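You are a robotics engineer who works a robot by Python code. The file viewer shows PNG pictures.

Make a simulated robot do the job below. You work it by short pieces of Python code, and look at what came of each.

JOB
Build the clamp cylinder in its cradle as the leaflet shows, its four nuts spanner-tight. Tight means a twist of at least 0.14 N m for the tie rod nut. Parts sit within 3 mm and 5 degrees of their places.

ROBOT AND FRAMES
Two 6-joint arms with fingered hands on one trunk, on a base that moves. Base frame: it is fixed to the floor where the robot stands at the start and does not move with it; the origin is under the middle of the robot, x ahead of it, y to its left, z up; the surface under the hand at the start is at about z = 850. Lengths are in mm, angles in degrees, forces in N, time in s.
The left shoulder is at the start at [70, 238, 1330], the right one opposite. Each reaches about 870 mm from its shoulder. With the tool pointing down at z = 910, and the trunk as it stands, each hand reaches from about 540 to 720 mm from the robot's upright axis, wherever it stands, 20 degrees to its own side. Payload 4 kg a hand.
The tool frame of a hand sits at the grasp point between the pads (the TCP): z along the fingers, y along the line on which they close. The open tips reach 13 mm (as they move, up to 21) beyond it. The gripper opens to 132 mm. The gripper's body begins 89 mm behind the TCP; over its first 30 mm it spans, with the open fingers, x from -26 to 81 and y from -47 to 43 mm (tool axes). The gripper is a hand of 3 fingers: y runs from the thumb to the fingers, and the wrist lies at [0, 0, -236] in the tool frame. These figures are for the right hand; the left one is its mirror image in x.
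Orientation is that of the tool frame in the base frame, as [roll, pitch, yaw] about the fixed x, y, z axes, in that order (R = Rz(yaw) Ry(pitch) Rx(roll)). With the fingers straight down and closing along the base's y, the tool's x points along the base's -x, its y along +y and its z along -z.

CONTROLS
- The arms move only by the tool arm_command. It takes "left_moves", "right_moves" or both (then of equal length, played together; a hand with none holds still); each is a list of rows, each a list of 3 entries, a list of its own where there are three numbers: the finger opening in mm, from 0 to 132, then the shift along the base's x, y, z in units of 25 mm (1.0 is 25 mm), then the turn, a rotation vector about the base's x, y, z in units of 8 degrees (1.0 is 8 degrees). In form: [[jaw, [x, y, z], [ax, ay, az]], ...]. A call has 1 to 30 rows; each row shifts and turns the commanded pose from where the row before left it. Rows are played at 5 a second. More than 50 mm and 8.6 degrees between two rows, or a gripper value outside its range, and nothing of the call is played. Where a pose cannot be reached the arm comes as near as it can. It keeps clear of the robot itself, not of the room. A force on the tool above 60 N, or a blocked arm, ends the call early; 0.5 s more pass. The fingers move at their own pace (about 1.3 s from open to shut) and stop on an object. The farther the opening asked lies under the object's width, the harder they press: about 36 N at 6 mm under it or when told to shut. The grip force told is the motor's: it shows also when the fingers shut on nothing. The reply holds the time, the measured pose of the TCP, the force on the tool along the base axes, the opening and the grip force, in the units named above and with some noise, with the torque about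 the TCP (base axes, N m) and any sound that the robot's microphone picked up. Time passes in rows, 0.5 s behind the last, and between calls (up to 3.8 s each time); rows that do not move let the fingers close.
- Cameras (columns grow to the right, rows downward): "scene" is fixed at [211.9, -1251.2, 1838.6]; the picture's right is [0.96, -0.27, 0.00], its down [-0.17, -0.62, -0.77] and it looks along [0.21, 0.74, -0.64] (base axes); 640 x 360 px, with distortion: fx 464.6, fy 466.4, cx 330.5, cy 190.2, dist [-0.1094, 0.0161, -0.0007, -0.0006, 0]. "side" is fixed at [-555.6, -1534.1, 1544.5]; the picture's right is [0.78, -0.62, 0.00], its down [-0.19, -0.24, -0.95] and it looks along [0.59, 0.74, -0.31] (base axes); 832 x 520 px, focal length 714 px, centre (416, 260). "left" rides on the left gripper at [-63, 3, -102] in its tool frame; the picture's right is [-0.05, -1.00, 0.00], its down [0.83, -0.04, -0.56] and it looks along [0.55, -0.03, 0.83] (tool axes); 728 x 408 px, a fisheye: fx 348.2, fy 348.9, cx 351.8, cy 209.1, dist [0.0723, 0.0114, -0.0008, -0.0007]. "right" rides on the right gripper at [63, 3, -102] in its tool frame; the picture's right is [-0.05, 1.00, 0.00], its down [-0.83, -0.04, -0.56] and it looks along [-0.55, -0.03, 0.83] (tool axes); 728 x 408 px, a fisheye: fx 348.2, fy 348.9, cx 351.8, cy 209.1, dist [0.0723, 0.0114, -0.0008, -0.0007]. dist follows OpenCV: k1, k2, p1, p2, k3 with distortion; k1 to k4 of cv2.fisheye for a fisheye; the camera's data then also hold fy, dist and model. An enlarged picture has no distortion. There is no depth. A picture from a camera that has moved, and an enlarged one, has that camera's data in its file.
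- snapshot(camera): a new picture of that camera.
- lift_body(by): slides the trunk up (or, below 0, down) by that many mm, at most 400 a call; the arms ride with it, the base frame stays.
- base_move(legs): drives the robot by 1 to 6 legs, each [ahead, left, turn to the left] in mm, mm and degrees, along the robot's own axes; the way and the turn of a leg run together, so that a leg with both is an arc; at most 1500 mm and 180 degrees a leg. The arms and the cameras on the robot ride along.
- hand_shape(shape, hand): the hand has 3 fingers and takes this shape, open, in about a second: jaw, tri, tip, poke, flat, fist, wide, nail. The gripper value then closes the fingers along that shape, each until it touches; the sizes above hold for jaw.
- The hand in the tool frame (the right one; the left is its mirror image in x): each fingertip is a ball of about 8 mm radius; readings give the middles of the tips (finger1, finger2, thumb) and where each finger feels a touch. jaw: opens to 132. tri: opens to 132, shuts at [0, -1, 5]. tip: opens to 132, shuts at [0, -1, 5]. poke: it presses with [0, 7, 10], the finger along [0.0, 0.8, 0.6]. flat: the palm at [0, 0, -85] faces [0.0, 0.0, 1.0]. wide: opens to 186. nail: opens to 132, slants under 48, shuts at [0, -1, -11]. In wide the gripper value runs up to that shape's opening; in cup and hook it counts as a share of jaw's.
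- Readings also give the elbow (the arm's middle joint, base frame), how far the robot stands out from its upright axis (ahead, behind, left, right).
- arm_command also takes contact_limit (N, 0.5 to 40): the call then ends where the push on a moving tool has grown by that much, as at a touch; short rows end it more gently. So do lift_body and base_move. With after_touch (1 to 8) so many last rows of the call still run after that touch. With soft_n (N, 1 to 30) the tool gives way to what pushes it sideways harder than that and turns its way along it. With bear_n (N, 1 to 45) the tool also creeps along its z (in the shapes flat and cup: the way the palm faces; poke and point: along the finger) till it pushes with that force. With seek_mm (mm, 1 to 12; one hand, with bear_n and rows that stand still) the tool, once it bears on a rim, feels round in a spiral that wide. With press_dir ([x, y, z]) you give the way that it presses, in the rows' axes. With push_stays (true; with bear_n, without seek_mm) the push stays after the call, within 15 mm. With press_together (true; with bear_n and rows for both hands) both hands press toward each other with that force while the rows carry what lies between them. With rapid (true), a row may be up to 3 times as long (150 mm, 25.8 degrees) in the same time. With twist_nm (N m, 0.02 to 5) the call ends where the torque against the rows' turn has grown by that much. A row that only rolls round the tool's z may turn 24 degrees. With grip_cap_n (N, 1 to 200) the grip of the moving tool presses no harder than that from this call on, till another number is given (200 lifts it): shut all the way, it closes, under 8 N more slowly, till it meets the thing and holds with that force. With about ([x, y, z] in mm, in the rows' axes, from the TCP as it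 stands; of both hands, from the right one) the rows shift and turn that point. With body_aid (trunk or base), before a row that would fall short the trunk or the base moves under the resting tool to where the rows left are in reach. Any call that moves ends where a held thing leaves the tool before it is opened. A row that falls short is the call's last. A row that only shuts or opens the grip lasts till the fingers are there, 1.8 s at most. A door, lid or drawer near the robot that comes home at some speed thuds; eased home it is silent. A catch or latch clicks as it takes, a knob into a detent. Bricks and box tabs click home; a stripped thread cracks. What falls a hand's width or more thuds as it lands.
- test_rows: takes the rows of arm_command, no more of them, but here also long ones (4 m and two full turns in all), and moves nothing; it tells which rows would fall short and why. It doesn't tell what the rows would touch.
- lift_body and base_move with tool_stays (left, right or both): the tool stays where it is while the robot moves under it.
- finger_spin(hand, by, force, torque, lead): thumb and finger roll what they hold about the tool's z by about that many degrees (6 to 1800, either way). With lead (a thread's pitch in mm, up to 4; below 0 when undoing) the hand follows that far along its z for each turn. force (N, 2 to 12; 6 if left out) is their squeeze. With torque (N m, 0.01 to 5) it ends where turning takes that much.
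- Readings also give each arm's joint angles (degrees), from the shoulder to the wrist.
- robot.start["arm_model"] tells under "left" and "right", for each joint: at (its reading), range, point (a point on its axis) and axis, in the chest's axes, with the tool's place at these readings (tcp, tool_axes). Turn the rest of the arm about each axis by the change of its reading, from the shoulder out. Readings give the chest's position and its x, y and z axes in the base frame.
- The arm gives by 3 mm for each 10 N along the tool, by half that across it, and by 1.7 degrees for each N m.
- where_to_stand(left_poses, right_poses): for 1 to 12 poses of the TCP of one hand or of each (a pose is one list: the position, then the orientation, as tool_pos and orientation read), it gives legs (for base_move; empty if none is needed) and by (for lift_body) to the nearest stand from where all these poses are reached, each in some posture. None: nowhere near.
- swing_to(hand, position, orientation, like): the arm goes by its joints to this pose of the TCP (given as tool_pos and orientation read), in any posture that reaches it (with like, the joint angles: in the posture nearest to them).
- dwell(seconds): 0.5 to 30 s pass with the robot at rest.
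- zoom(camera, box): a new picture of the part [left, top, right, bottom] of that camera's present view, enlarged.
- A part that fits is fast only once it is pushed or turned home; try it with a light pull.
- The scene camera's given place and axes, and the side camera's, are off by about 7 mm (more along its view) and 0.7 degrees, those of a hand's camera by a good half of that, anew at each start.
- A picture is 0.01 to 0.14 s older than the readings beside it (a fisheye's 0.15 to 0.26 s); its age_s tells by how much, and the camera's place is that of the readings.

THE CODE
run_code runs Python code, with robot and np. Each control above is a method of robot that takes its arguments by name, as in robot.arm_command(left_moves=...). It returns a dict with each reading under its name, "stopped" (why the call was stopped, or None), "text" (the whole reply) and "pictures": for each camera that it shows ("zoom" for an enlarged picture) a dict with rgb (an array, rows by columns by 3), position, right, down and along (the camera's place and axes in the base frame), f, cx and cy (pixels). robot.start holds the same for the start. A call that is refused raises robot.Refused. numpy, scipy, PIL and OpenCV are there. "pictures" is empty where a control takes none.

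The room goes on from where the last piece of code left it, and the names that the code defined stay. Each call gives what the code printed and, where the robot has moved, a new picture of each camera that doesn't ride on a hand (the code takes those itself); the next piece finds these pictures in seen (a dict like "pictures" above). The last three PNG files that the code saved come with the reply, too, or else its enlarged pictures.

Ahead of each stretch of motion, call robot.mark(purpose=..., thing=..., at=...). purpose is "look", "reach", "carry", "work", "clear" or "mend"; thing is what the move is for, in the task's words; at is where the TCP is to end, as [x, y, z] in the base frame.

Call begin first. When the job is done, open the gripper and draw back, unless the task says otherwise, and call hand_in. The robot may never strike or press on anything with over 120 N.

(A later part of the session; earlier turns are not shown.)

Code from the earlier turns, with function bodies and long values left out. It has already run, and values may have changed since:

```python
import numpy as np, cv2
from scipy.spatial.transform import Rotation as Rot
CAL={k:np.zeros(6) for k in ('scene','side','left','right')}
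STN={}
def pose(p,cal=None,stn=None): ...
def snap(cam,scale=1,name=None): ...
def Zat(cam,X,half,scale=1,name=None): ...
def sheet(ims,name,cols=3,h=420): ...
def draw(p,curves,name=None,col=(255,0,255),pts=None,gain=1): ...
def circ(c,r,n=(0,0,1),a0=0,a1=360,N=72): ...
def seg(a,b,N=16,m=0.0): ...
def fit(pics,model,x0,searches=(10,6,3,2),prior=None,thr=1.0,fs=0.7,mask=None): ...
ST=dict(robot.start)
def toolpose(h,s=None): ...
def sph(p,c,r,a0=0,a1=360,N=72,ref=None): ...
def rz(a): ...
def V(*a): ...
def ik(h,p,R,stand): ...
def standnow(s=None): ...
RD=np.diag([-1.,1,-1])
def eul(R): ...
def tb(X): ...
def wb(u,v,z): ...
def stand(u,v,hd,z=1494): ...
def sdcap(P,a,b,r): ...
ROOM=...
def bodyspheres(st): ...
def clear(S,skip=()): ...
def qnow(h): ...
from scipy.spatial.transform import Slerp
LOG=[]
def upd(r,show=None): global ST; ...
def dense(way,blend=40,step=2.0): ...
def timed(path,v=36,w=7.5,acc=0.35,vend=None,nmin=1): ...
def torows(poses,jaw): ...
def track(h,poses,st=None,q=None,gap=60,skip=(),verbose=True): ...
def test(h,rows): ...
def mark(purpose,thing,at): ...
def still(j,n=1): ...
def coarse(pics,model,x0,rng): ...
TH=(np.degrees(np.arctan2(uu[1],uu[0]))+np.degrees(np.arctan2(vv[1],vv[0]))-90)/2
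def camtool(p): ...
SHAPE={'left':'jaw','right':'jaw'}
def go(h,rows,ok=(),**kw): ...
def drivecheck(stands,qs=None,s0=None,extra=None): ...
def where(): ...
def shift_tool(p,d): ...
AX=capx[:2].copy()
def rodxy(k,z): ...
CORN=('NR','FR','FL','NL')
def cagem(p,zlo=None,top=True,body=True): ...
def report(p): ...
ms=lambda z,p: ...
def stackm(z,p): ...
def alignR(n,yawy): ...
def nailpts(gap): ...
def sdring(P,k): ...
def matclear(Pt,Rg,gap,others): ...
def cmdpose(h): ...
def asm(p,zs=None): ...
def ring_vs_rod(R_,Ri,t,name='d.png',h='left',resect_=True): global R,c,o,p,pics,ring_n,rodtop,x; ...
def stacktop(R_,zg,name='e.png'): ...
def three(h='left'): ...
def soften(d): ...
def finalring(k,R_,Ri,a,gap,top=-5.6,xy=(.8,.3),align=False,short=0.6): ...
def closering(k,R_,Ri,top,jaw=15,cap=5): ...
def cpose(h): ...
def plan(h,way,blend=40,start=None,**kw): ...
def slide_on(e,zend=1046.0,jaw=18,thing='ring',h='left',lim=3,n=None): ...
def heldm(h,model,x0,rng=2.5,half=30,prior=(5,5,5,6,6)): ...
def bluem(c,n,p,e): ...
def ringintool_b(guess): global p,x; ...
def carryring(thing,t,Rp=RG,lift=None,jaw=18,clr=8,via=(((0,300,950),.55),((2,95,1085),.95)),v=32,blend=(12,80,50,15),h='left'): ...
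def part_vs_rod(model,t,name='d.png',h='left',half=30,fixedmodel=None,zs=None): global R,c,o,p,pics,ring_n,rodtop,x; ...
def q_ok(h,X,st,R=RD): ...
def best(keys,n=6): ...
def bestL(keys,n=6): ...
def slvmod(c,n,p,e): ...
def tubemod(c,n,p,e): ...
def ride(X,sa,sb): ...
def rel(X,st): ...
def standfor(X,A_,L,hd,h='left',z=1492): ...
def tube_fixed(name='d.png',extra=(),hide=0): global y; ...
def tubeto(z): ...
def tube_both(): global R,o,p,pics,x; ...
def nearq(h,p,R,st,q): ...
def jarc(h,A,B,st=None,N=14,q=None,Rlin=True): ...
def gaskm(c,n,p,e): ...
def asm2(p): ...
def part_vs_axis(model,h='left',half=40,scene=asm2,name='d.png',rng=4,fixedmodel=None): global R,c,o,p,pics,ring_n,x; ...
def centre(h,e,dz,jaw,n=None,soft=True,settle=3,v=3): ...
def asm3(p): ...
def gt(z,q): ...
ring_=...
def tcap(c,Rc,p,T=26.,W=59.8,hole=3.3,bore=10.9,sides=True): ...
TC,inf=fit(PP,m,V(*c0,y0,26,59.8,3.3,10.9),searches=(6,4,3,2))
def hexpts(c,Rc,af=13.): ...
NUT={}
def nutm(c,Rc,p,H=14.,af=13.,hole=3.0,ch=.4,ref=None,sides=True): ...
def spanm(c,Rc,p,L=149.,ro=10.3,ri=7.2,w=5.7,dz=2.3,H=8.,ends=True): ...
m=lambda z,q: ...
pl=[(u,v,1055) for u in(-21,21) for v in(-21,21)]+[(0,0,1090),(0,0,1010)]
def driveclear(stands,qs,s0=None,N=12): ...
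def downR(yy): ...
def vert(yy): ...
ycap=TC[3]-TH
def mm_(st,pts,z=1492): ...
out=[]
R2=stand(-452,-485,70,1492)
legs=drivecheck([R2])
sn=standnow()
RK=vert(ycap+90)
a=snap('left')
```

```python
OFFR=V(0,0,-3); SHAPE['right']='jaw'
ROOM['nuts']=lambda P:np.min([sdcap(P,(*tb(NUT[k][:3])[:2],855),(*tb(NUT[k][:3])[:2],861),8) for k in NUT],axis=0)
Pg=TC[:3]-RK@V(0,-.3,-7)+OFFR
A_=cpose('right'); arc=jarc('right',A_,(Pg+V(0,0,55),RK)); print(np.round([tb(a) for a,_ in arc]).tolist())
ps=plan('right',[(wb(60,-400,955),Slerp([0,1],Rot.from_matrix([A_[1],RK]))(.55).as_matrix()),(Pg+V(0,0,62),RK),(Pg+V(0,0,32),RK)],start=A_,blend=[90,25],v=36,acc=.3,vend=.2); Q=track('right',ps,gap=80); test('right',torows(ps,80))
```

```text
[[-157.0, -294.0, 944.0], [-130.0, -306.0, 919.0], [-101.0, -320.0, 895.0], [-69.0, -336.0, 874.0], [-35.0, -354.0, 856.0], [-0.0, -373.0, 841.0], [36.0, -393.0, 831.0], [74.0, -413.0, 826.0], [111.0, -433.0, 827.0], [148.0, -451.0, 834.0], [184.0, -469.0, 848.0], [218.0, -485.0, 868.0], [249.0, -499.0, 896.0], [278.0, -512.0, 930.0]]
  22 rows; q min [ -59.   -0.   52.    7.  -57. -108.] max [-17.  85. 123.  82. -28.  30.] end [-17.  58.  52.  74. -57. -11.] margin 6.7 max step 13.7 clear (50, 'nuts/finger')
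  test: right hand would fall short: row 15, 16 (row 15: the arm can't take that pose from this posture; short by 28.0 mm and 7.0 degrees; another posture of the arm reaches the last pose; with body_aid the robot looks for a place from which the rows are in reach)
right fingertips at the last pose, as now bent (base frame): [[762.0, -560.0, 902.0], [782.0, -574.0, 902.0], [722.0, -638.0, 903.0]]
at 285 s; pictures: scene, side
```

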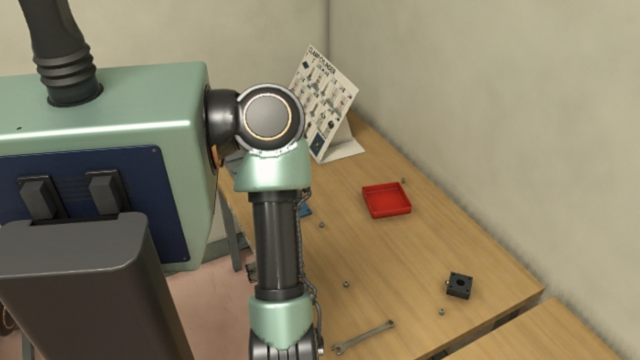

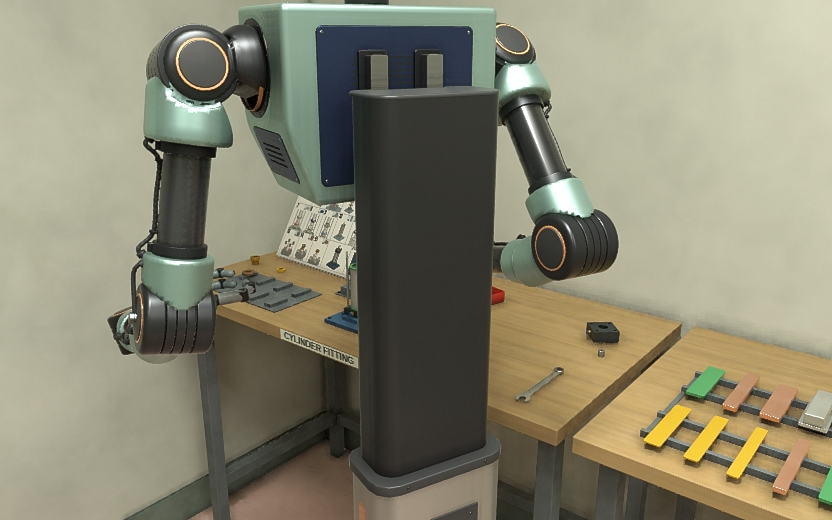

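```python
sl=Slerp([0,1],Rot.from_matrix([A_[1],RK]))
ps=plan('right',[(wb(120,-345,925),sl(.65).as_matrix()),(Pg+V(0,0,42),RK),(Pg+V(0,0,30),RK)],start=A_,blend=[90,12],v=36,acc=.3,vend=.2); Q=track('right',ps,gap=80); test('right',torows(ps,80))
assert Q[:,1].max()<74
mark('reach','top cap',Pg); go('right',torows(ps,80)+still(80,4))
def tcapv(c,Rc,p,ref,T=25.8,W=59.7,hole=3.4,bore=11.2):
    o,_=pose(p); K=[c+Rc@V(a*W/2,b*W/2,0) for a,b in((-1,-1),(1,-1),(1,1),(-1,1))]; n=Rc[:,2]; cr,Rr=ref
    cv=[seg(K[i],K[(i+1)%4],16,.04) for i in range(4)]+[circ(c+Rc@V(a*21.5,b*21.5,0),hole,n,N=20) for a in(-1,1) for b in(-1,1)]+[circ(c,bore,n,N=40)]
    N_=[Rr@V(*a,0) for a in((0,-1),(1,0),(0,1),(-1,0))]; vis=[(o-cr-a*W/2)@a>0.12*np.linalg.norm(o-cr) for a in N_]
    for i in range(4):
        if vis[i]: cv.append(seg(K[i]-n*T,K[(i+1)%4]-n*T,14,.04))
        if vis[i] or vis[i-1]: cv.append(seg(K[i],K[i]-n*T,8,.1))
    return cv
def heldp(h,model,x0,R0p,rng=2.5,half=50,prior=(5,5,5,3,3,5),yaw=0,zr=2,name=None,searches=(8,5,3,2),sc=1):
    "part pose in the tool frame: centre x0[:3], axes Rot(x0[3:6])@R0p; model(c,Rc,p,ref)"
    b=snap(h); o,R=camtool(b); q=Zat(h,o+R@V(*x0[:3]),half,sc); o,R=camtool(q)
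    W=lambda x:(o+R@x[:3],R@Rot.from_rotvec(x[3:6],degrees=True).as_matrix()@R0p)
    x=np.array(x0,float); ref=W(x); m=lambda x,p:model(*W(x),p,ref)
    g={0:(rng,.5 if rng<4 else .7),1:(rng,.5 if rng<4 else .7),2:(zr,1 if zr<3 else 1.5)}
    if yaw: g[5]=(yaw,yaw/3 if yaw<10 else 5)
    x=coarse([q],m,x,g); ref=W(x); x,inf=fit([q],m,x,searches=searches,prior=list(prior)); print('  in tool',x,'med',round(inf['med'],2))
    return x,q,draw(q,m(x,q),gain=1.4)
p0,R0=toolpose('right'); CAPR=RK.T@rz(TC[3]); print(np.round(CAPR,2))
xc,p,im=heldp('right',tcapv,V(*((TC[:3]+OFFR-p0)@R0),0,0,0),CAPR,rng=7,zr=6,half=56)
A=Zat('side',TC[:3]+V(0,0,15),55); B=Zat('scene',TC[:3]+V(0,0,15),55); sheet([im,A,B],'d.png',3,400)
```

```text
22 rows; q min [ -44.   -0.   52.    7.  -58. -108.] max [-16.  62. 122.  76. -47.   2.] end [-16.  57.  52.  74. -57. -11.] margin 10.3 max step 11.4 clear (44, 'nuts/finger')
  test: every row is in reach
right fingertips at the last pose, as now bent (base frame): [[762.0, -560.0, 899.0], [781.0, -574.0, 899.0], [722.0, -639.0, 901.0]]
t=291.0 right tb=[ 279.19 -511.62  905.2 ] pos=[748.4, -601.7, 905.2] ori=[-179.7, 0.3, 145.4] F=[-0.2, -0.5, 0.1] T=[0.01, 0.02, 0.01] gap=79.3 grip=0.1 q=[-18.  58.  54.  74. -57. -10.]
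   stopped: None | left_mean force: [-0.05, 0.08, -0.02] | right_mean force: [-0.25, -0.02, 0.02] | right joints allow a turn about the tool's z of: [180.0, -160.0]
[[-1. -0.  0.]
 [ 0.  1.  0.]
 [ 0.  0. -1.]]
  in tool [ 0.14  2.53 19.27 -0.29  0.38  0.41] med 0.37
at 291 s; pictures: scene, side, d.png
```

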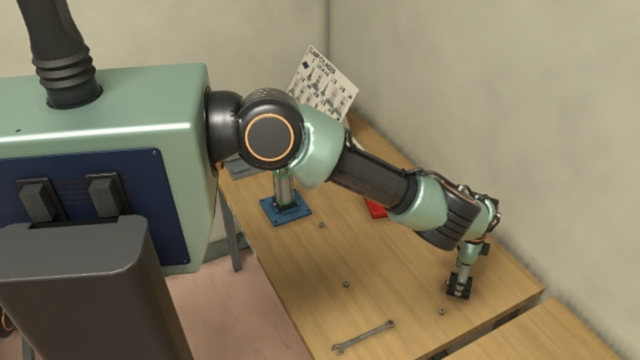

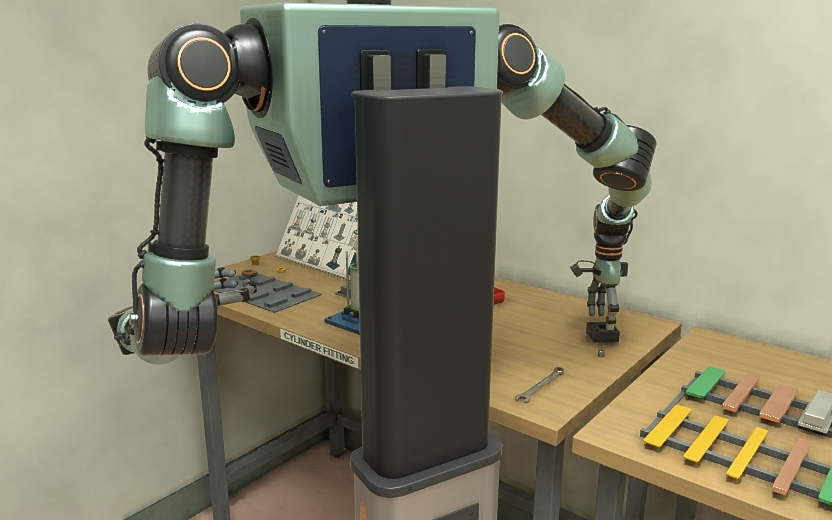

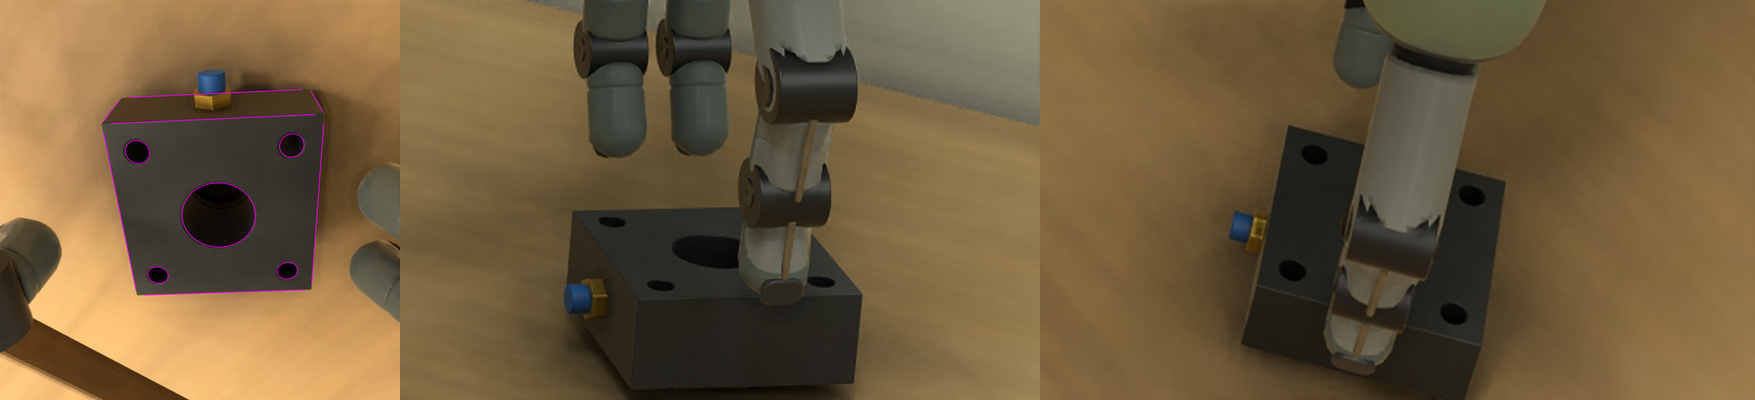

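```python
TIP=np.array(ST['right_fingertips']); print(TIP,CAL['right'],CAL['left'])
o,R=camtool(p); Rw=rz(TC[3])@CAPR.T@Rot.from_rotvec(xc[3:],degrees=True).as_matrix().T; ow=TC[:3]-Rw@xc[:3]; print('tool by cap',tb(ow),eul(Rw))
def tipm(z,q):
    cv=[]; oc,Rq=pose(q)
    for i in([0,1,2] if q['cam']=='side' else [0,2]):
        c=z[:3]+Rw@TIP[i]; v=c-oc; v/=np.linalg.norm(v); up=Rw@V(0,np.sign(TIP[i][1])*.45,-.89); e1=up-v*(up@v); e1/=np.linalg.norm(e1); e2=np.cross(v,e1)
        for a0,a1 in((90,150),(210,270)):
            t=np.radians(np.linspace(a0,a1,10))[:,None]; cv.append(c+z[3]*(np.cos(t)*e1+np.sin(t)*e2))
        if i<2:
            t=np.radians(np.linspace(160,200,6))[:,None]; cv.append(c+z[3]*(np.cos(t)*e1+np.sin(t)*e2))
    return cv
z=coarse([A,B],tipm,V(*ow,8),{0:(4,.7),1:(4,.7),2:(5,.7)}); z,inf=fit([A,B],tipm,z,searches=(5,4,3,2),prior=[5,5,5,.3]); print(z,inf['med'],'shift in tool',(z[:3]-ow)@Rw,'cmd-vision',cmdpose('right')-z[:3])
b=snap('right',2); o,R=camtool(b)
def tipsil(o,R,q,r=8): return [sph(q,o+R@t,r) for t in TIP]
sheet([draw(A,tipm(z,A),gain=1.3),draw(B,tipm(z,B),gain=1.3),draw(b,tipsil(o,R,b)+tipsil(o+R@((z[:3]-ow)@Rw),R,b))],'d.png',2,440)
```

```text
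[[ 12.   47.3   4.9]
 [-11.5  48.2   4.6]
 [  0.  -49.5   3.9]] [ 5.99 -4.03 -0.56  0.05 -0.07  0.06] [-0.58 -2.26  1.66 -0.03  0.38 -0.14]
tool by cap [ 275.59 -514.09  904.12] [-179.7080942629473, 0.377208238355671, 145.3795944215249]
[ 743.56 -603.38  906.44    7.6 ] 0.40912074785892183 shift in tool [ 2.37  0.17 -2.34] cmd-vision [ 3.53  0.7  -2.23]
at 291 s; pictures: scene, side, d.png
```

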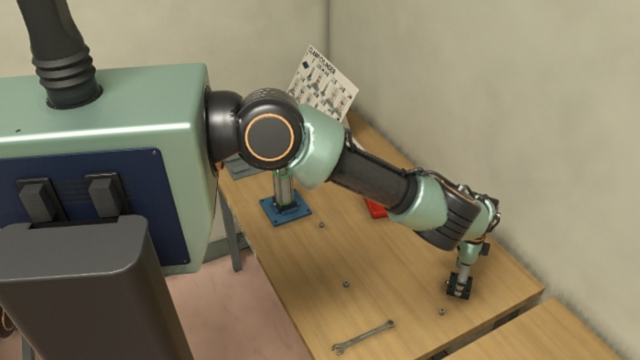

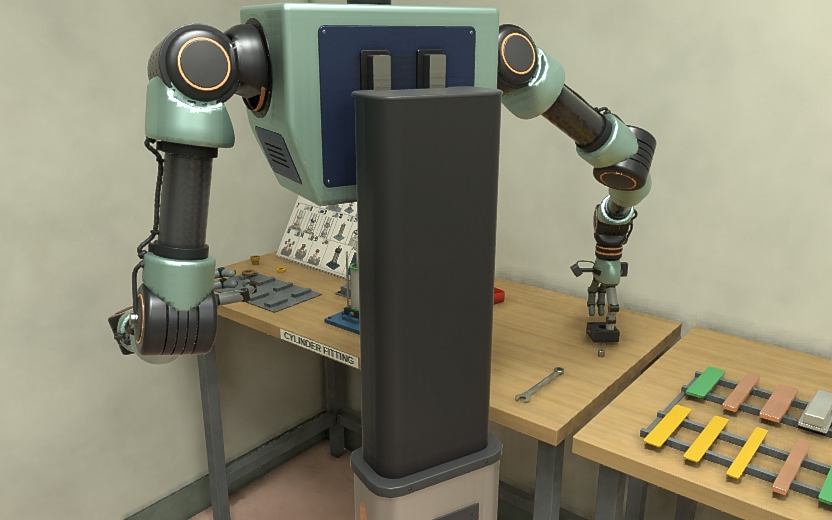

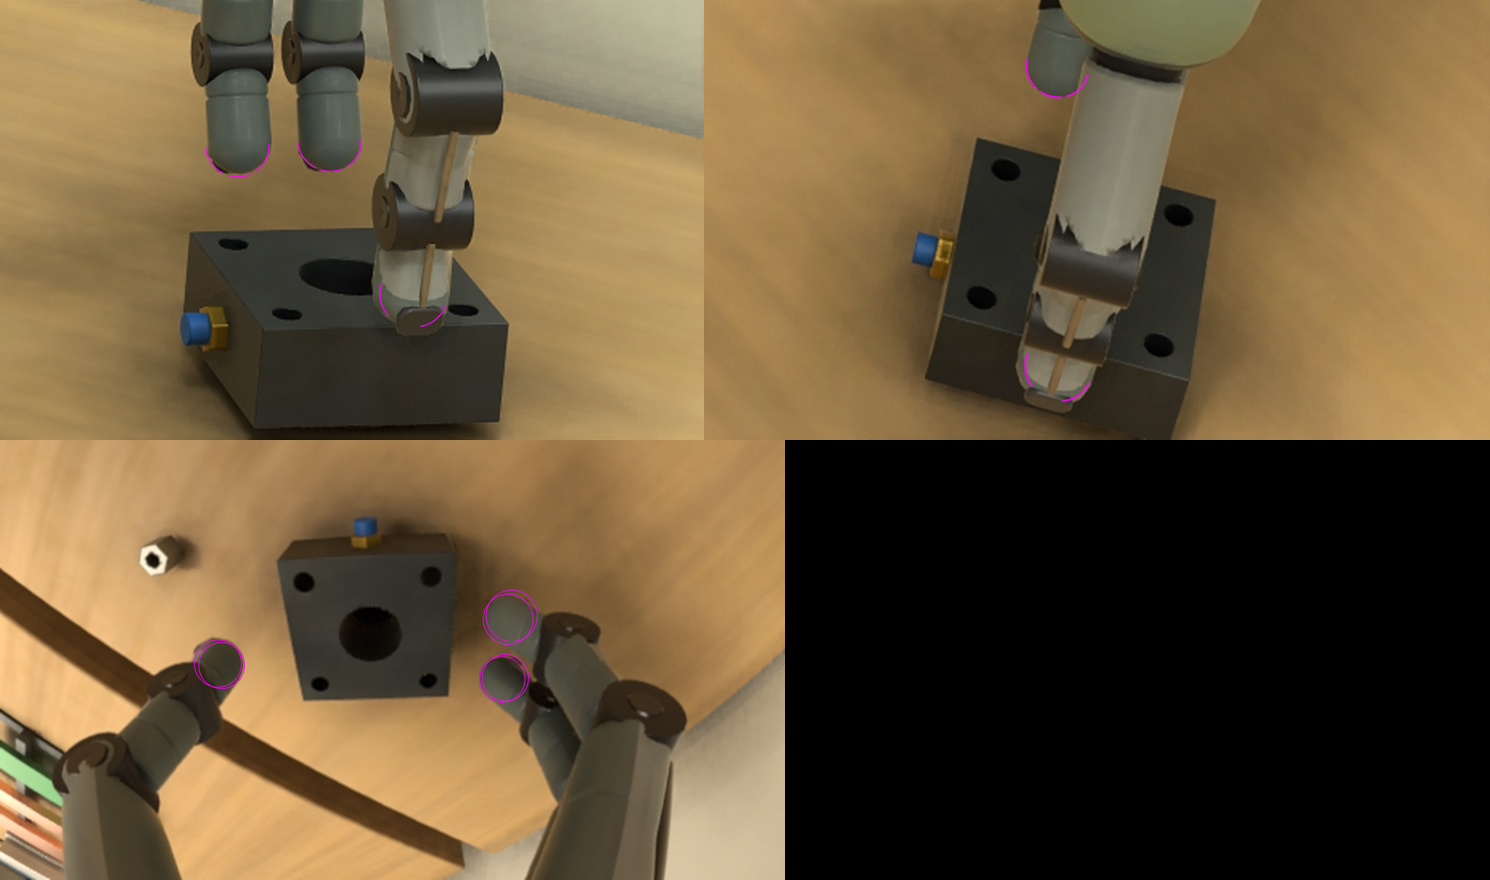

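```python
import inspect
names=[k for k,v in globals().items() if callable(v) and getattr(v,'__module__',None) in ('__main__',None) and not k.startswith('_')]
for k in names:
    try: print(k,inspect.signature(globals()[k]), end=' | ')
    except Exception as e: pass
print()
print(ST.keys())
print(toolpose('right'), cmdpose('right'))
```

```text
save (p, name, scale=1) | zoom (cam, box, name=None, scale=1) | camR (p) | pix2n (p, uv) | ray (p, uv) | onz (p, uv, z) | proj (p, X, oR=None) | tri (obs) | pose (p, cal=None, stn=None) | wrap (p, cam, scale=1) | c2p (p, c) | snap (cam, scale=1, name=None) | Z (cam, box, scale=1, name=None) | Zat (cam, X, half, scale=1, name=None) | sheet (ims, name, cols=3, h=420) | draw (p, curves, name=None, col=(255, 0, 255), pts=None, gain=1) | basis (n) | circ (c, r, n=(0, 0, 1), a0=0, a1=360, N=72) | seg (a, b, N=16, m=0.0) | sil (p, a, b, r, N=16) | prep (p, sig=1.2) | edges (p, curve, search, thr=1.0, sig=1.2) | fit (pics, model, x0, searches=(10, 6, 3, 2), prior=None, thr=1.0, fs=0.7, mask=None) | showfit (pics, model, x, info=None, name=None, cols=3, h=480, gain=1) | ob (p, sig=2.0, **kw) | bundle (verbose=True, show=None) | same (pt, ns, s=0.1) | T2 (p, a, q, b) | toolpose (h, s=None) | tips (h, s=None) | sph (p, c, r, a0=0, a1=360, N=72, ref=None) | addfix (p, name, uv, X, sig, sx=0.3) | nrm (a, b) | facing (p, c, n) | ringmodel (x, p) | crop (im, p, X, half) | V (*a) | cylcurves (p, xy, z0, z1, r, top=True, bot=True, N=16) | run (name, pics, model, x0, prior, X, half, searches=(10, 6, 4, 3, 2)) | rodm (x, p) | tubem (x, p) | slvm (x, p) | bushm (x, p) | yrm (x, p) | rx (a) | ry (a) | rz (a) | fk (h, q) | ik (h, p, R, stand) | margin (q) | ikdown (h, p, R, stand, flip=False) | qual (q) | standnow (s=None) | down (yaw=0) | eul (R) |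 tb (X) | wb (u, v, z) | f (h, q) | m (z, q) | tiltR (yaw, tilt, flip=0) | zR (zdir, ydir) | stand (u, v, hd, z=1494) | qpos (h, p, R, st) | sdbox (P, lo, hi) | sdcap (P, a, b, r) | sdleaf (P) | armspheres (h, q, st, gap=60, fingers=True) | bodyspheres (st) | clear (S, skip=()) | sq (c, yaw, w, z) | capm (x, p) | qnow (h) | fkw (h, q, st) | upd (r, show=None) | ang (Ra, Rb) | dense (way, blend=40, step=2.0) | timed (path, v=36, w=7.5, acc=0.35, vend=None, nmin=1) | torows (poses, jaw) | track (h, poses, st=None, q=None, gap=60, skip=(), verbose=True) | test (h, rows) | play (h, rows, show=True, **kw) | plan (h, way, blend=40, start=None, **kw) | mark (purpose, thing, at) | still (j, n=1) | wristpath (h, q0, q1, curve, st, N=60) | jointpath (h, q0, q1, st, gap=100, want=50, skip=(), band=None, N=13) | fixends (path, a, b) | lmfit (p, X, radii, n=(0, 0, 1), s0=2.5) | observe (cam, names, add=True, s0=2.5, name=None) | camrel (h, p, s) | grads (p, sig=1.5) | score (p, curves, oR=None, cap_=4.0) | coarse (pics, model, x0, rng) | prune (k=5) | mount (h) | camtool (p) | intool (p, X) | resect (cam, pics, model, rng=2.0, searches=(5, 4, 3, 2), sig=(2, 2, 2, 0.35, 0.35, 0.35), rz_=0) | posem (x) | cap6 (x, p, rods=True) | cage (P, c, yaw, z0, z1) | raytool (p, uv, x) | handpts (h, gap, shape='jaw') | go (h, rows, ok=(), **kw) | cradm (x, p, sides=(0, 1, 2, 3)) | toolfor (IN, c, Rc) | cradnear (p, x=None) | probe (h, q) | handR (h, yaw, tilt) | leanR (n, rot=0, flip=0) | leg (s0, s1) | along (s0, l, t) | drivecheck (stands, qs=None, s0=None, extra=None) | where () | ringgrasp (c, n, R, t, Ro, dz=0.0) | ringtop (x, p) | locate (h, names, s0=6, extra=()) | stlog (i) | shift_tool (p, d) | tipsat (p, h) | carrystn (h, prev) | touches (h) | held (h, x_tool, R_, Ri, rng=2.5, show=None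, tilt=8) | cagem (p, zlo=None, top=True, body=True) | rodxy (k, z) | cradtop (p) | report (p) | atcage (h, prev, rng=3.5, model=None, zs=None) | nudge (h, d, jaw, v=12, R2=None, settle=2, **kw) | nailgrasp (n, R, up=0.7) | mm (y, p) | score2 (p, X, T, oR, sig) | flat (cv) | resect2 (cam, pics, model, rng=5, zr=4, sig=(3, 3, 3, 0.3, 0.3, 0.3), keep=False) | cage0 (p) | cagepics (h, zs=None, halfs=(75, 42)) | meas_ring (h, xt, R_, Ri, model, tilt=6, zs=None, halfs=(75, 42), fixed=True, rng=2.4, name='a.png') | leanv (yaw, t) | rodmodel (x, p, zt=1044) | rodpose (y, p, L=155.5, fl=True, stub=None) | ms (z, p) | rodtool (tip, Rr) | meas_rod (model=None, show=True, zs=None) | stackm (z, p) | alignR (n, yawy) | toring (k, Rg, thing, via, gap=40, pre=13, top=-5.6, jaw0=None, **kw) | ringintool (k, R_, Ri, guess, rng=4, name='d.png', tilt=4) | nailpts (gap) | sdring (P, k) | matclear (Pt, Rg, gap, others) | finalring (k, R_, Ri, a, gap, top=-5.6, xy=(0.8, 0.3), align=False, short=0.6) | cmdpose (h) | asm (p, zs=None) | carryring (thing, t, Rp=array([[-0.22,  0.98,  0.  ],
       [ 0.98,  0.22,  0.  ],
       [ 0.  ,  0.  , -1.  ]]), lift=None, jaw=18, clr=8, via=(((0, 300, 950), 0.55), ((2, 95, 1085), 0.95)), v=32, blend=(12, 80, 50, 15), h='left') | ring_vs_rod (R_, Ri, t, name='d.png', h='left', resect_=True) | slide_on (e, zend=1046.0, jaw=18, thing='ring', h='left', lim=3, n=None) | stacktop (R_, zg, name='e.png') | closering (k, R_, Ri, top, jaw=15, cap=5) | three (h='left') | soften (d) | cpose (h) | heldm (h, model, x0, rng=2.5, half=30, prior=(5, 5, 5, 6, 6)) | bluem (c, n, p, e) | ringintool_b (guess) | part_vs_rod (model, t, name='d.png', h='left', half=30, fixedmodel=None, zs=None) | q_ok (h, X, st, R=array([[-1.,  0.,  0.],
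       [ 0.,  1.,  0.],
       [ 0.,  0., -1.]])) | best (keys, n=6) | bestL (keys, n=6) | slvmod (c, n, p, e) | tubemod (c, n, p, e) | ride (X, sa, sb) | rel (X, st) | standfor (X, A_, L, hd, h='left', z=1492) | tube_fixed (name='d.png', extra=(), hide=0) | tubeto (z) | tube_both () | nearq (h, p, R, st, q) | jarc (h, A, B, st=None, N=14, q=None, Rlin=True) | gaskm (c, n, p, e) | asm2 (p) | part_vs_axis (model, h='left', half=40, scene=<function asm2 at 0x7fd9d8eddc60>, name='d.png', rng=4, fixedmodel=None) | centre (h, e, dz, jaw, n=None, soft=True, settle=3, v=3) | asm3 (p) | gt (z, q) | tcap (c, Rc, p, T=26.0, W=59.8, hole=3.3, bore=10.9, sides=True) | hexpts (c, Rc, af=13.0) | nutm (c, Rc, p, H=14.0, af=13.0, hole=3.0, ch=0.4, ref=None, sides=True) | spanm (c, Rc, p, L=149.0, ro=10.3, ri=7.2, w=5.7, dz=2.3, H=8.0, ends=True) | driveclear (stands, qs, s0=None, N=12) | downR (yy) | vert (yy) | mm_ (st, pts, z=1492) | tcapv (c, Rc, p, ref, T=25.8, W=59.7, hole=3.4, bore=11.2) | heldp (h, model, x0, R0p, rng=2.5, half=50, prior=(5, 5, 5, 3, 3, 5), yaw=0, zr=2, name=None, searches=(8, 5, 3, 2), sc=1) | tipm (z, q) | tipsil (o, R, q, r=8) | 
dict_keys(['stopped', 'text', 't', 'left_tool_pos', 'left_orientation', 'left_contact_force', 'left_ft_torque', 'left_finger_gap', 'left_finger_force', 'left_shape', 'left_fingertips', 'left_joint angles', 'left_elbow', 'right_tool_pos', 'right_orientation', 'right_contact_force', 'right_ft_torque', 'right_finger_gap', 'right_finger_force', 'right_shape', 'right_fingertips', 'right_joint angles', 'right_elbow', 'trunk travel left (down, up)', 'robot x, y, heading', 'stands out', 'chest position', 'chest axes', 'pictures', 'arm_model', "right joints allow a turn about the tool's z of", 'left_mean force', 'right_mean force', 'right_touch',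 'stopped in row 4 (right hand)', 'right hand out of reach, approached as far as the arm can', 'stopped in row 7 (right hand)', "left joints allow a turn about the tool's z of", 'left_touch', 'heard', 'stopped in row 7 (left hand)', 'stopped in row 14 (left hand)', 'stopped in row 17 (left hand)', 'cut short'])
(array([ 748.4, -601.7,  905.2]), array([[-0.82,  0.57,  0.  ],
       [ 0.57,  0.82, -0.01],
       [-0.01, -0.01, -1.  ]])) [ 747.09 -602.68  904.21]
at 291 s; pictures: scene, side
```

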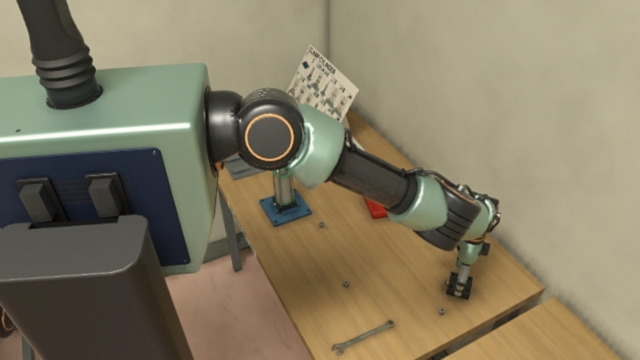

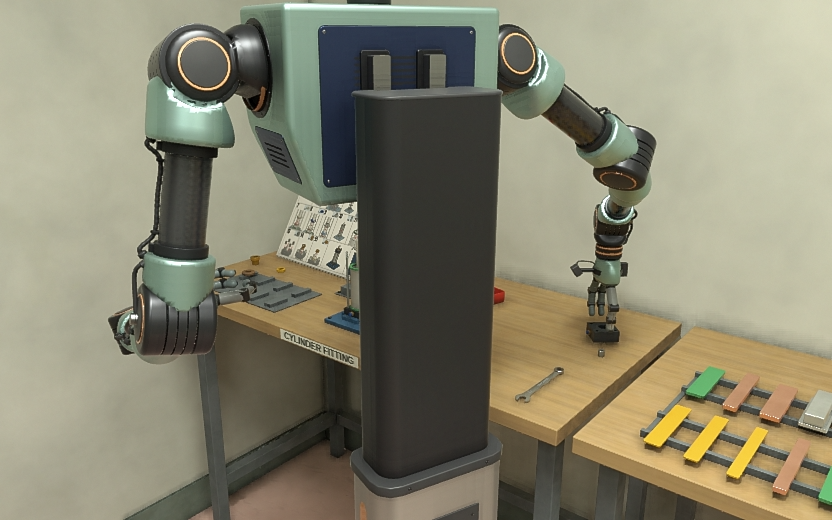

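```python
o,R=camtool(p); c_cap=o+R@xc[:3]
shift_tool(p,R@V(2.0,0.2,-2.4)); o,R=report(p); xc[:3]=R.T@(c_cap-o); print(xc)
P0,R0=cpose('right'); d=R@(xc[:3]-V(0,-0.3,-7)); print('d',d, 'cmd-vis',P0-o)
dR=R@Rot.from_rotvec(xc[3:6],degrees=True).as_matrix()@R.T
P1=P0+d
mark('reach','top cap',P1)
ps=plan('right',[(P1,dR@R0)],v=12,acc=0.4); track('right',ps,gap=80,skip=('table',))
rows=torows(ps,np.linspace(80,72,len(ps)))+still(72,2)
go('right',rows,contact_limit=4)
print(ST.get('right_touch'), 'right_touch' in LOG[-1])
x1,p1,im=heldp('right',tcapv,np.r_[0,-.3,-7,0,0,0],CAPR,rng=2.5,half=55); o,R=report(p1); sheet([im],'a.png',1,600)
```

```text
tool by camera tb [ 279.42 -512.96  905.22] [-179.7     0.28  132.91] reading tb [ 279.19 -511.62  905.2 ]
[ 0.14  2.53 19.27 -0.29  0.38  0.41]
d [  1.51   2.23 -26.28] cmd-vis [-1.83  0.28 -1.  ]
  5 rows; q min [-16.  52.  42.  69. -58. -17.] max [ -8.  58.  52.  73. -57. -11.] end [ -8.  52.  42.  69. -57. -17.] margin 40.2 max step 3.2 clear (39, 'nuts/finger')
t=292.8 right tb=[ 277.83 -512.65  878.4 ] pos=[747.3, -603.0, 878.4] ori=[-180.0, 0.0, 144.8] F=[0.2, 0.1, -0.1] T=[-0.02, 0.03, 0.0] gap=71.5 grip=0.2 q=[-10.  53.  44.  70. -57. -16.]
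   stopped: None | left_mean force: [-0.48, -0.09, -0.13] | right_mean force: [0.11, -0.26, -0.26] | right joints allow a turn about the tool's z of: [180.0, -150.0]
[[12.2, 29.8, 5.0], [-10.4, 29.7, 7.3], [-0.3, -30.2, 4.1]] False
  in tool [-1.53  2.1  -4.51 -0.12 -0.05 -0.15] med 0.33
  tool by camera tb [ 280.16 -514.06  878.79] [-179.9    -0.2   132.25] reading tb [ 277.83 -512.65  878.4 ]
at 293 s; pictures: scene, side, a.png
```

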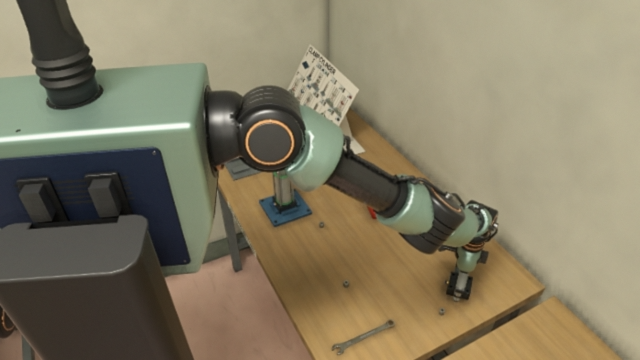

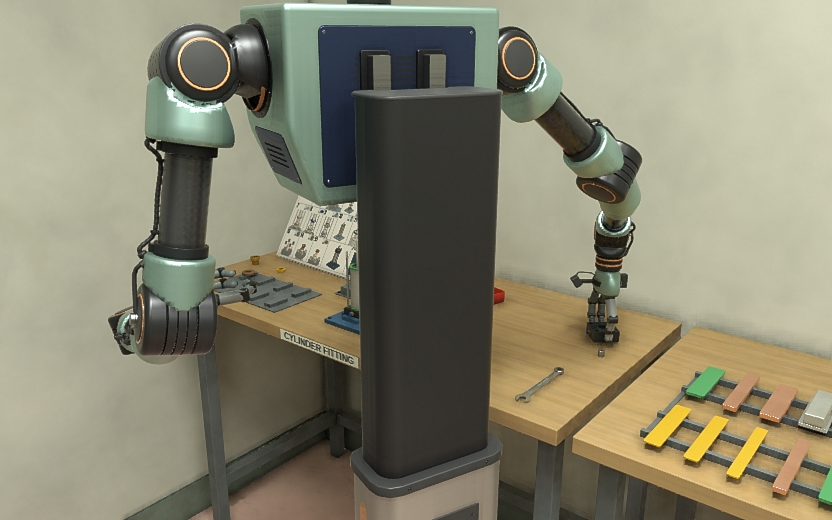

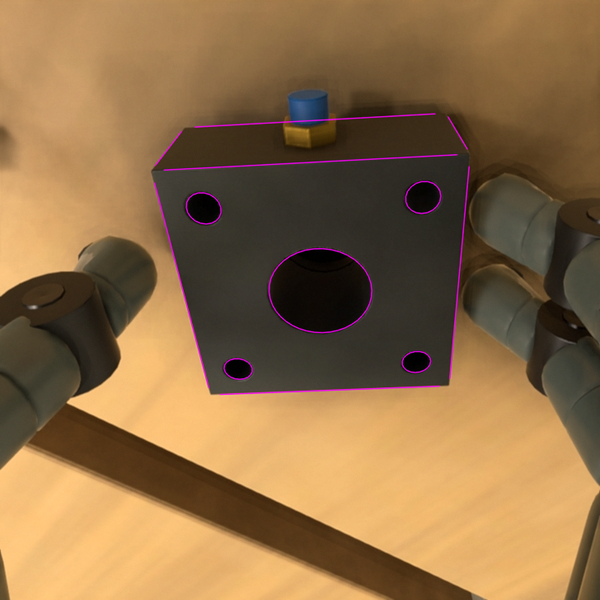

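```python
import dis; 
P0,R0=cpose('right'); print(P0, CAL['right'], STN.get(('right',p1['st'])))
d=R@(x1[:3]-V(0,-0.3,-6.5)); d=soften(d); print(d)
ps=timed(dense([(P0,R0),(P0+d,R0)]),v=2,w=2)
rows=torows(ps,np.linspace(70,66,len(ps)))+still(66,1)+still(40,3)
go('right',rows,grip_cap_n=7)
print(ST.get('right_touch'), 'right_touch' in LOG[-1], ST['right_fingertips'])
x1,p1,im=heldp('right',tcapv,np.r_[-.5,-.3,-6.5,0,0,0],CAPR,rng=2.5,half=55); o,R=report(p1); sheet([im],'a.png',1,600)
```

```text
[ 748.82 -600.14  878.13] [ 5.89 -3.69  2.55  0.05 -0.07  0.06] None
[ 1.72  0.7  -1.31]
t=294.8 right tb=[ 280.23 -511.54  876.5 ] pos=[749.4, -601.4, 876.5] ori=[-180.0, 0.0, 144.8] F=[-0.3, 0.3, 0.8] T=[0.04, -0.01, 0.02] gap=55.6 grip=7.2 q=[ -9.  53.  43.  70. -57. -17.]
   stopped: None | left_mean force: [0.32, -0.15, -0.05] | right_mean force: [0.46, 0.24, 0.49] | right_touch: [[10.6, 29.5, 5.1], [-12.0, 29.8, 4.8], [0.7, -30.3, 4.6]] | right joints allow a turn about the tool's z of: [190.0, -150.0]
[[10.6, 29.5, 5.1], [-12.0, 29.8, 4.8], [0.7, -30.3, 4.6]] True [[11.9, 35.5, 5.5], [-12.3, 36.7, 4.3], [0.1, -37.1, 3.8]]
  in tool [-0.82 -0.32 -5.66 -0.03 -0.01 -0.17] med 0.34
  tool by camera tb [ 282.71 -511.54  877.37] [179.98  -0.12 132.39] reading tb [ 280.23 -511.54  876.5 ]
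at 295 s; pictures: scene, side, a.png
```

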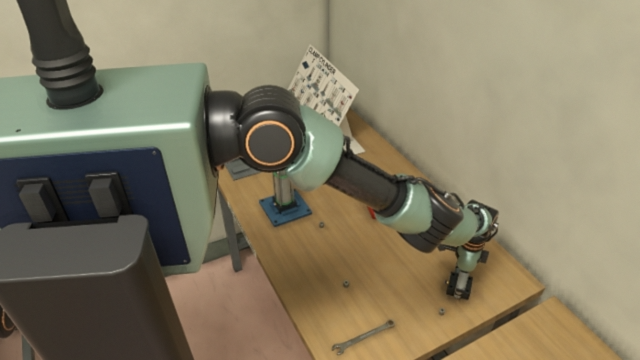

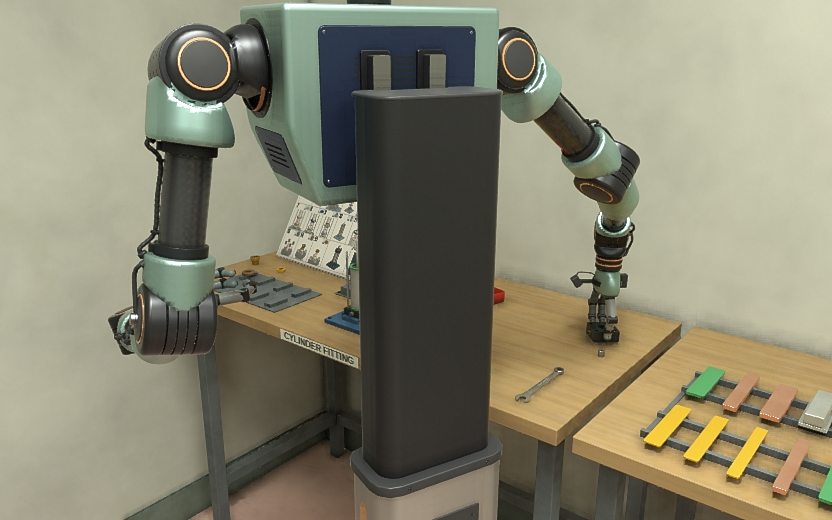

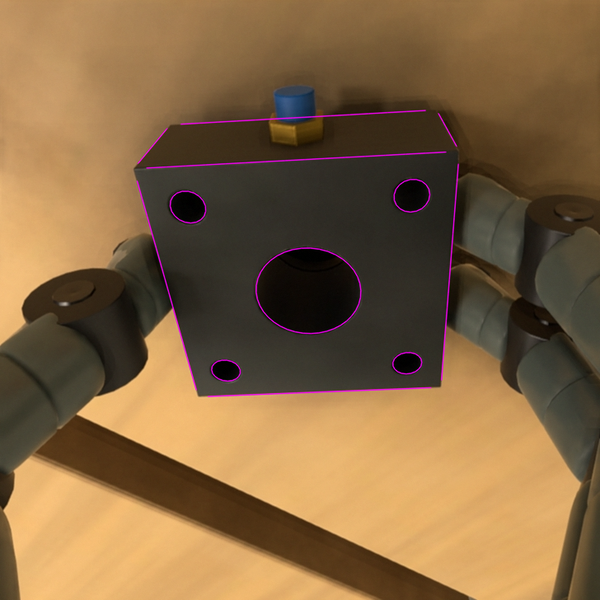

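```python
print(tb(V(*AX,0)))
P0,R0=cpose('right'); RP=vert(90+0.14+0.17*0)
Pend=V(*AX,1108)+V(0,0,0)
print(eul(RP), nearq('right',Pend,RP,standnow(),qnow('right')))
for z in (1108,1080,1050,1020): print(z,nearq('right',V(*AX,z),RP,standnow(),qnow('right')))
Rmid=lambda t:Slerp([0,1],Rot.from_matrix([R0,RP]))(t).as_matrix()
for way in ([(P0+V(0,0,40),R0),(wb(120,-345,930),Rmid(.35)),(wb(20,-130,1112),Rmid(.85)),(Pend+V(0,0,4),RP)],
            [(P0+V(0,0,40),R0),(wb(150,-345,950),Rmid(.35)),(wb(30,-110,1112),Rmid(.85)),(Pend+V(0,0,4),RP)],
            [(P0+V(0,0,40),R0),(wb(200,-345,960),Rmid(.35)),(wb(60,-110,1112),Rmid(.85)),(Pend+V(0,0,4),RP)]):
    ps=plan('right',way,blend=[15,90,60],v=32); track('right',ps,gap=60,skip=('table',))
```

```text
[0.01 0.57 0.  ]
[-180.0, 0.0, -167.35563637829597] [  42.97    1.57   64.52    1.21 -107.49  -21.45]
1108 [  42.97    1.57   64.52    1.21 -107.49  -21.45]
1080 [  41.87    1.53   61.32    1.17 -103.2   -21.5 ]
1050 [ 41.2    1.47  57.04   1.12 -98.25 -21.55]
1020 [ 41.17   1.41  51.67   1.06 -92.85 -21.62]
  24 rows; q min [ -24.    2.   41.    1. -118.  -21.] max [ 43.  60. 101.  74. -57.  11.] end [  43.    2.   65.    1. -108.  -21.] margin -3.1 max step 9.4 clear (34, 'prod/finger')
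  23 rows; q min [ -23.    2.   41.    1. -116.  -21.] max [ 43.  61.  97.  74. -57.  10.] end [  43.    2.   65.    1. -108.  -21.] margin -1.4 max step 9.2 clear (34, 'prod/finger')
  23 rows; q min [ -19.    2.   41.    1. -115.  -21.] max [ 43.  60.  91.  74. -57.   3.] end [  43.    2.   65.    1. -108.  -21.] margin 0.3 max step 7.9 clear (34, 'prod/finger')
at 295 s; pictures: scene, side
```

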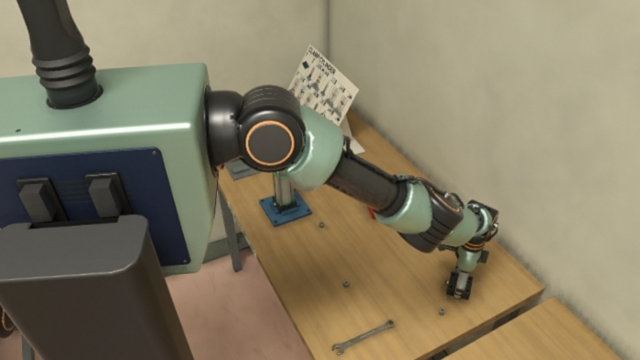

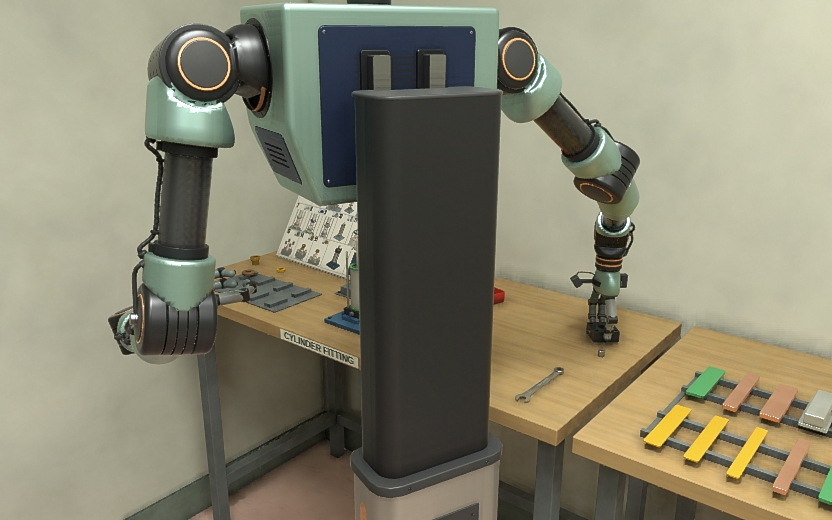

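```python
Pend=V(*AX,1106)
for way,bl in (([(P0+V(0,0,40),R0),(wb(210,-320,955),Rmid(.35)),(wb(95,-55,1106),Rmid(.85)),(Pend,RP)],[15,100,45]),
            ([(P0+V(0,0,40),R0),(wb(190,-300,950),Rmid(.35)),(wb(80,-50,1106),Rmid(.85)),(Pend,RP)],[15,100,35]),
            ([(P0+V(0,0,40),R0),(wb(170,-300,945),Rmid(.35)),(wb(70,-50,1106),Rmid(.9)),(Pend,RP)],[15,100,30])):
    ps=plan('right',way,blend=bl,v=32); track('right',ps,gap=60,skip=('table',))
    print([ (int(np.hypot(*tb(a[0])[:2])),int(a[0][2])) for a in ps[-9:]])
```

```text
24 rows; q min [ -18.    2.   41.    1. -108.  -21.] max [ 43.  60.  78.  74. -57.  -1.] end [  43.    2.   64.    1. -107.  -21.] margin 7.1 max step 7.0 clear (35, 'prod/finger')
[(194, 1056), (169, 1070), (144, 1084), (118, 1097), (89, 1104), (58, 1106), (29, 1106), (9, 1106), (0, 1106)]
  24 rows; q min [ -18.    2.   41.    1. -108.  -21.] max [ 43.  60.  79.  74. -57.   1.] end [  43.    2.   64.    1. -107.  -21.] margin 6.8 max step 7.2 clear (34, 'prod/finger')
[(190, 1046), (165, 1061), (140, 1076), (115, 1091), (88, 1102), (58, 1105), (29, 1106), (9, 1106), (0, 1106)]
  23 rows; q min [ -19.    2.   41.    1. -109.  -21.] max [ 43.  60.  82.  74. -57.   4.] end [  43.    2.   64.    1. -107.  -21.] margin 6.2 max step 7.6 clear (33, 'prod/finger')
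[(197, 1034), (170, 1051), (144, 1067), (118, 1084), (92, 1099), (61, 1105), (31, 1106), (9, 1106), (0, 1106)]
at 295 s; pictures: scene, side
```

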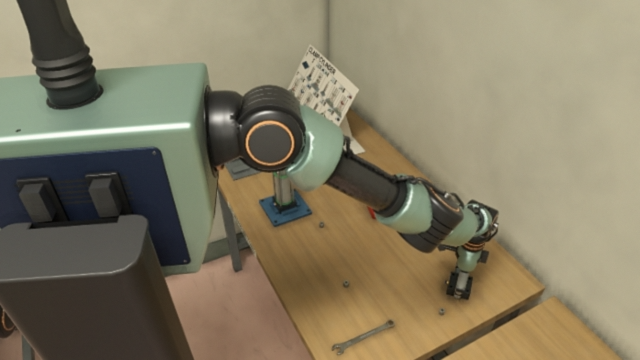

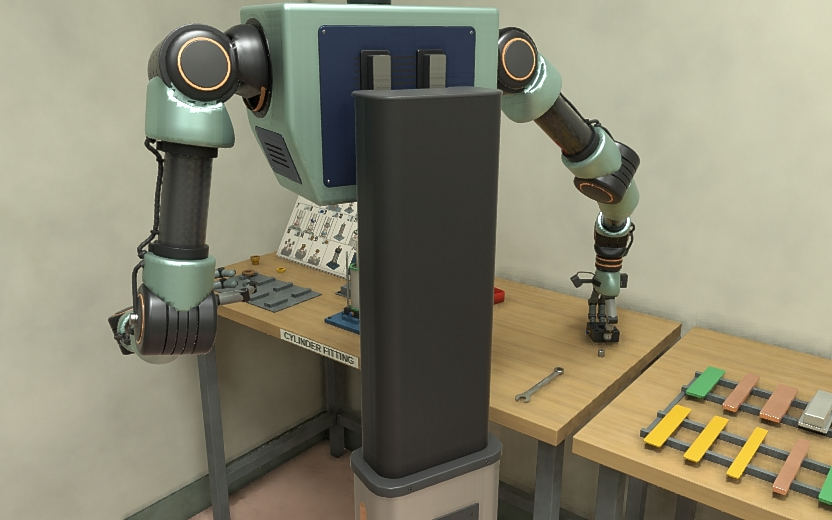

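```python
way=[(P0+V(0,0,40),R0),(wb(190,-300,950),Rmid(.35)),(wb(80,-50,1106),Rmid(.85)),(Pend,RP)]
ps=plan('right',way,blend=[15,100,35],v=32)
rows=still(40,1)+torows(ps,40)+still(40,3); print(len(rows)); test('right',rows)
mark('carry','top cap',V(*AX,1020))
go('right',rows,grip_cap_n=20)
x1,p1,im=heldp('right',tcapv,x1,CAPR,rng=1.5,half=55); o,R=report(p1)
a=snap('right'); b=snap('left'); sheet([im,draw(a,asm2(a)),draw(b,asm2(b))],'a.png',2,400)
```

```text
28
  test: every row is in reach
right fingertips at the last pose, as now bent (base frame): [[345.0, -130.0, 1101.0], [369.0, -124.0, 1101.0], [373.0, -198.0, 1102.0]]
t=301.3 right tb=[   0.44   -0.95 1104.7 ] pos=[365.7, -163.5, 1104.7] ori=[-180.0, -0.3, -167.6] F=[-0.2, 0.3, -2.4] T=[0.02, -0.02, 0.01] gap=54.0 grip=20.3 q=[  41.    2.   67.    2. -108.  -21.]
   stopped: None | left_mean force: [0.11, 0.2, 0.23] | right_mean force: [0.15, -0.03, -2.19] | right_touch: [[10.7, 30.2, 5.4], [-12.2, 30.2, 5.5], [0.6, -29.6, 4.0]] | right joints allow a turn about the tool's z of: [190.0, -150.0]
  in tool [-0.94 -0.42 -5.45 -0.14 -0.17 -0.2 ] med 0.4
  tool by camera tb [   0.88   -1.68 1104.27] [179.97  -0.21 179.76] reading tb [   0.44   -0.95 1104.7 ]
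at 301 s; pictures: scene, side, a.png
```

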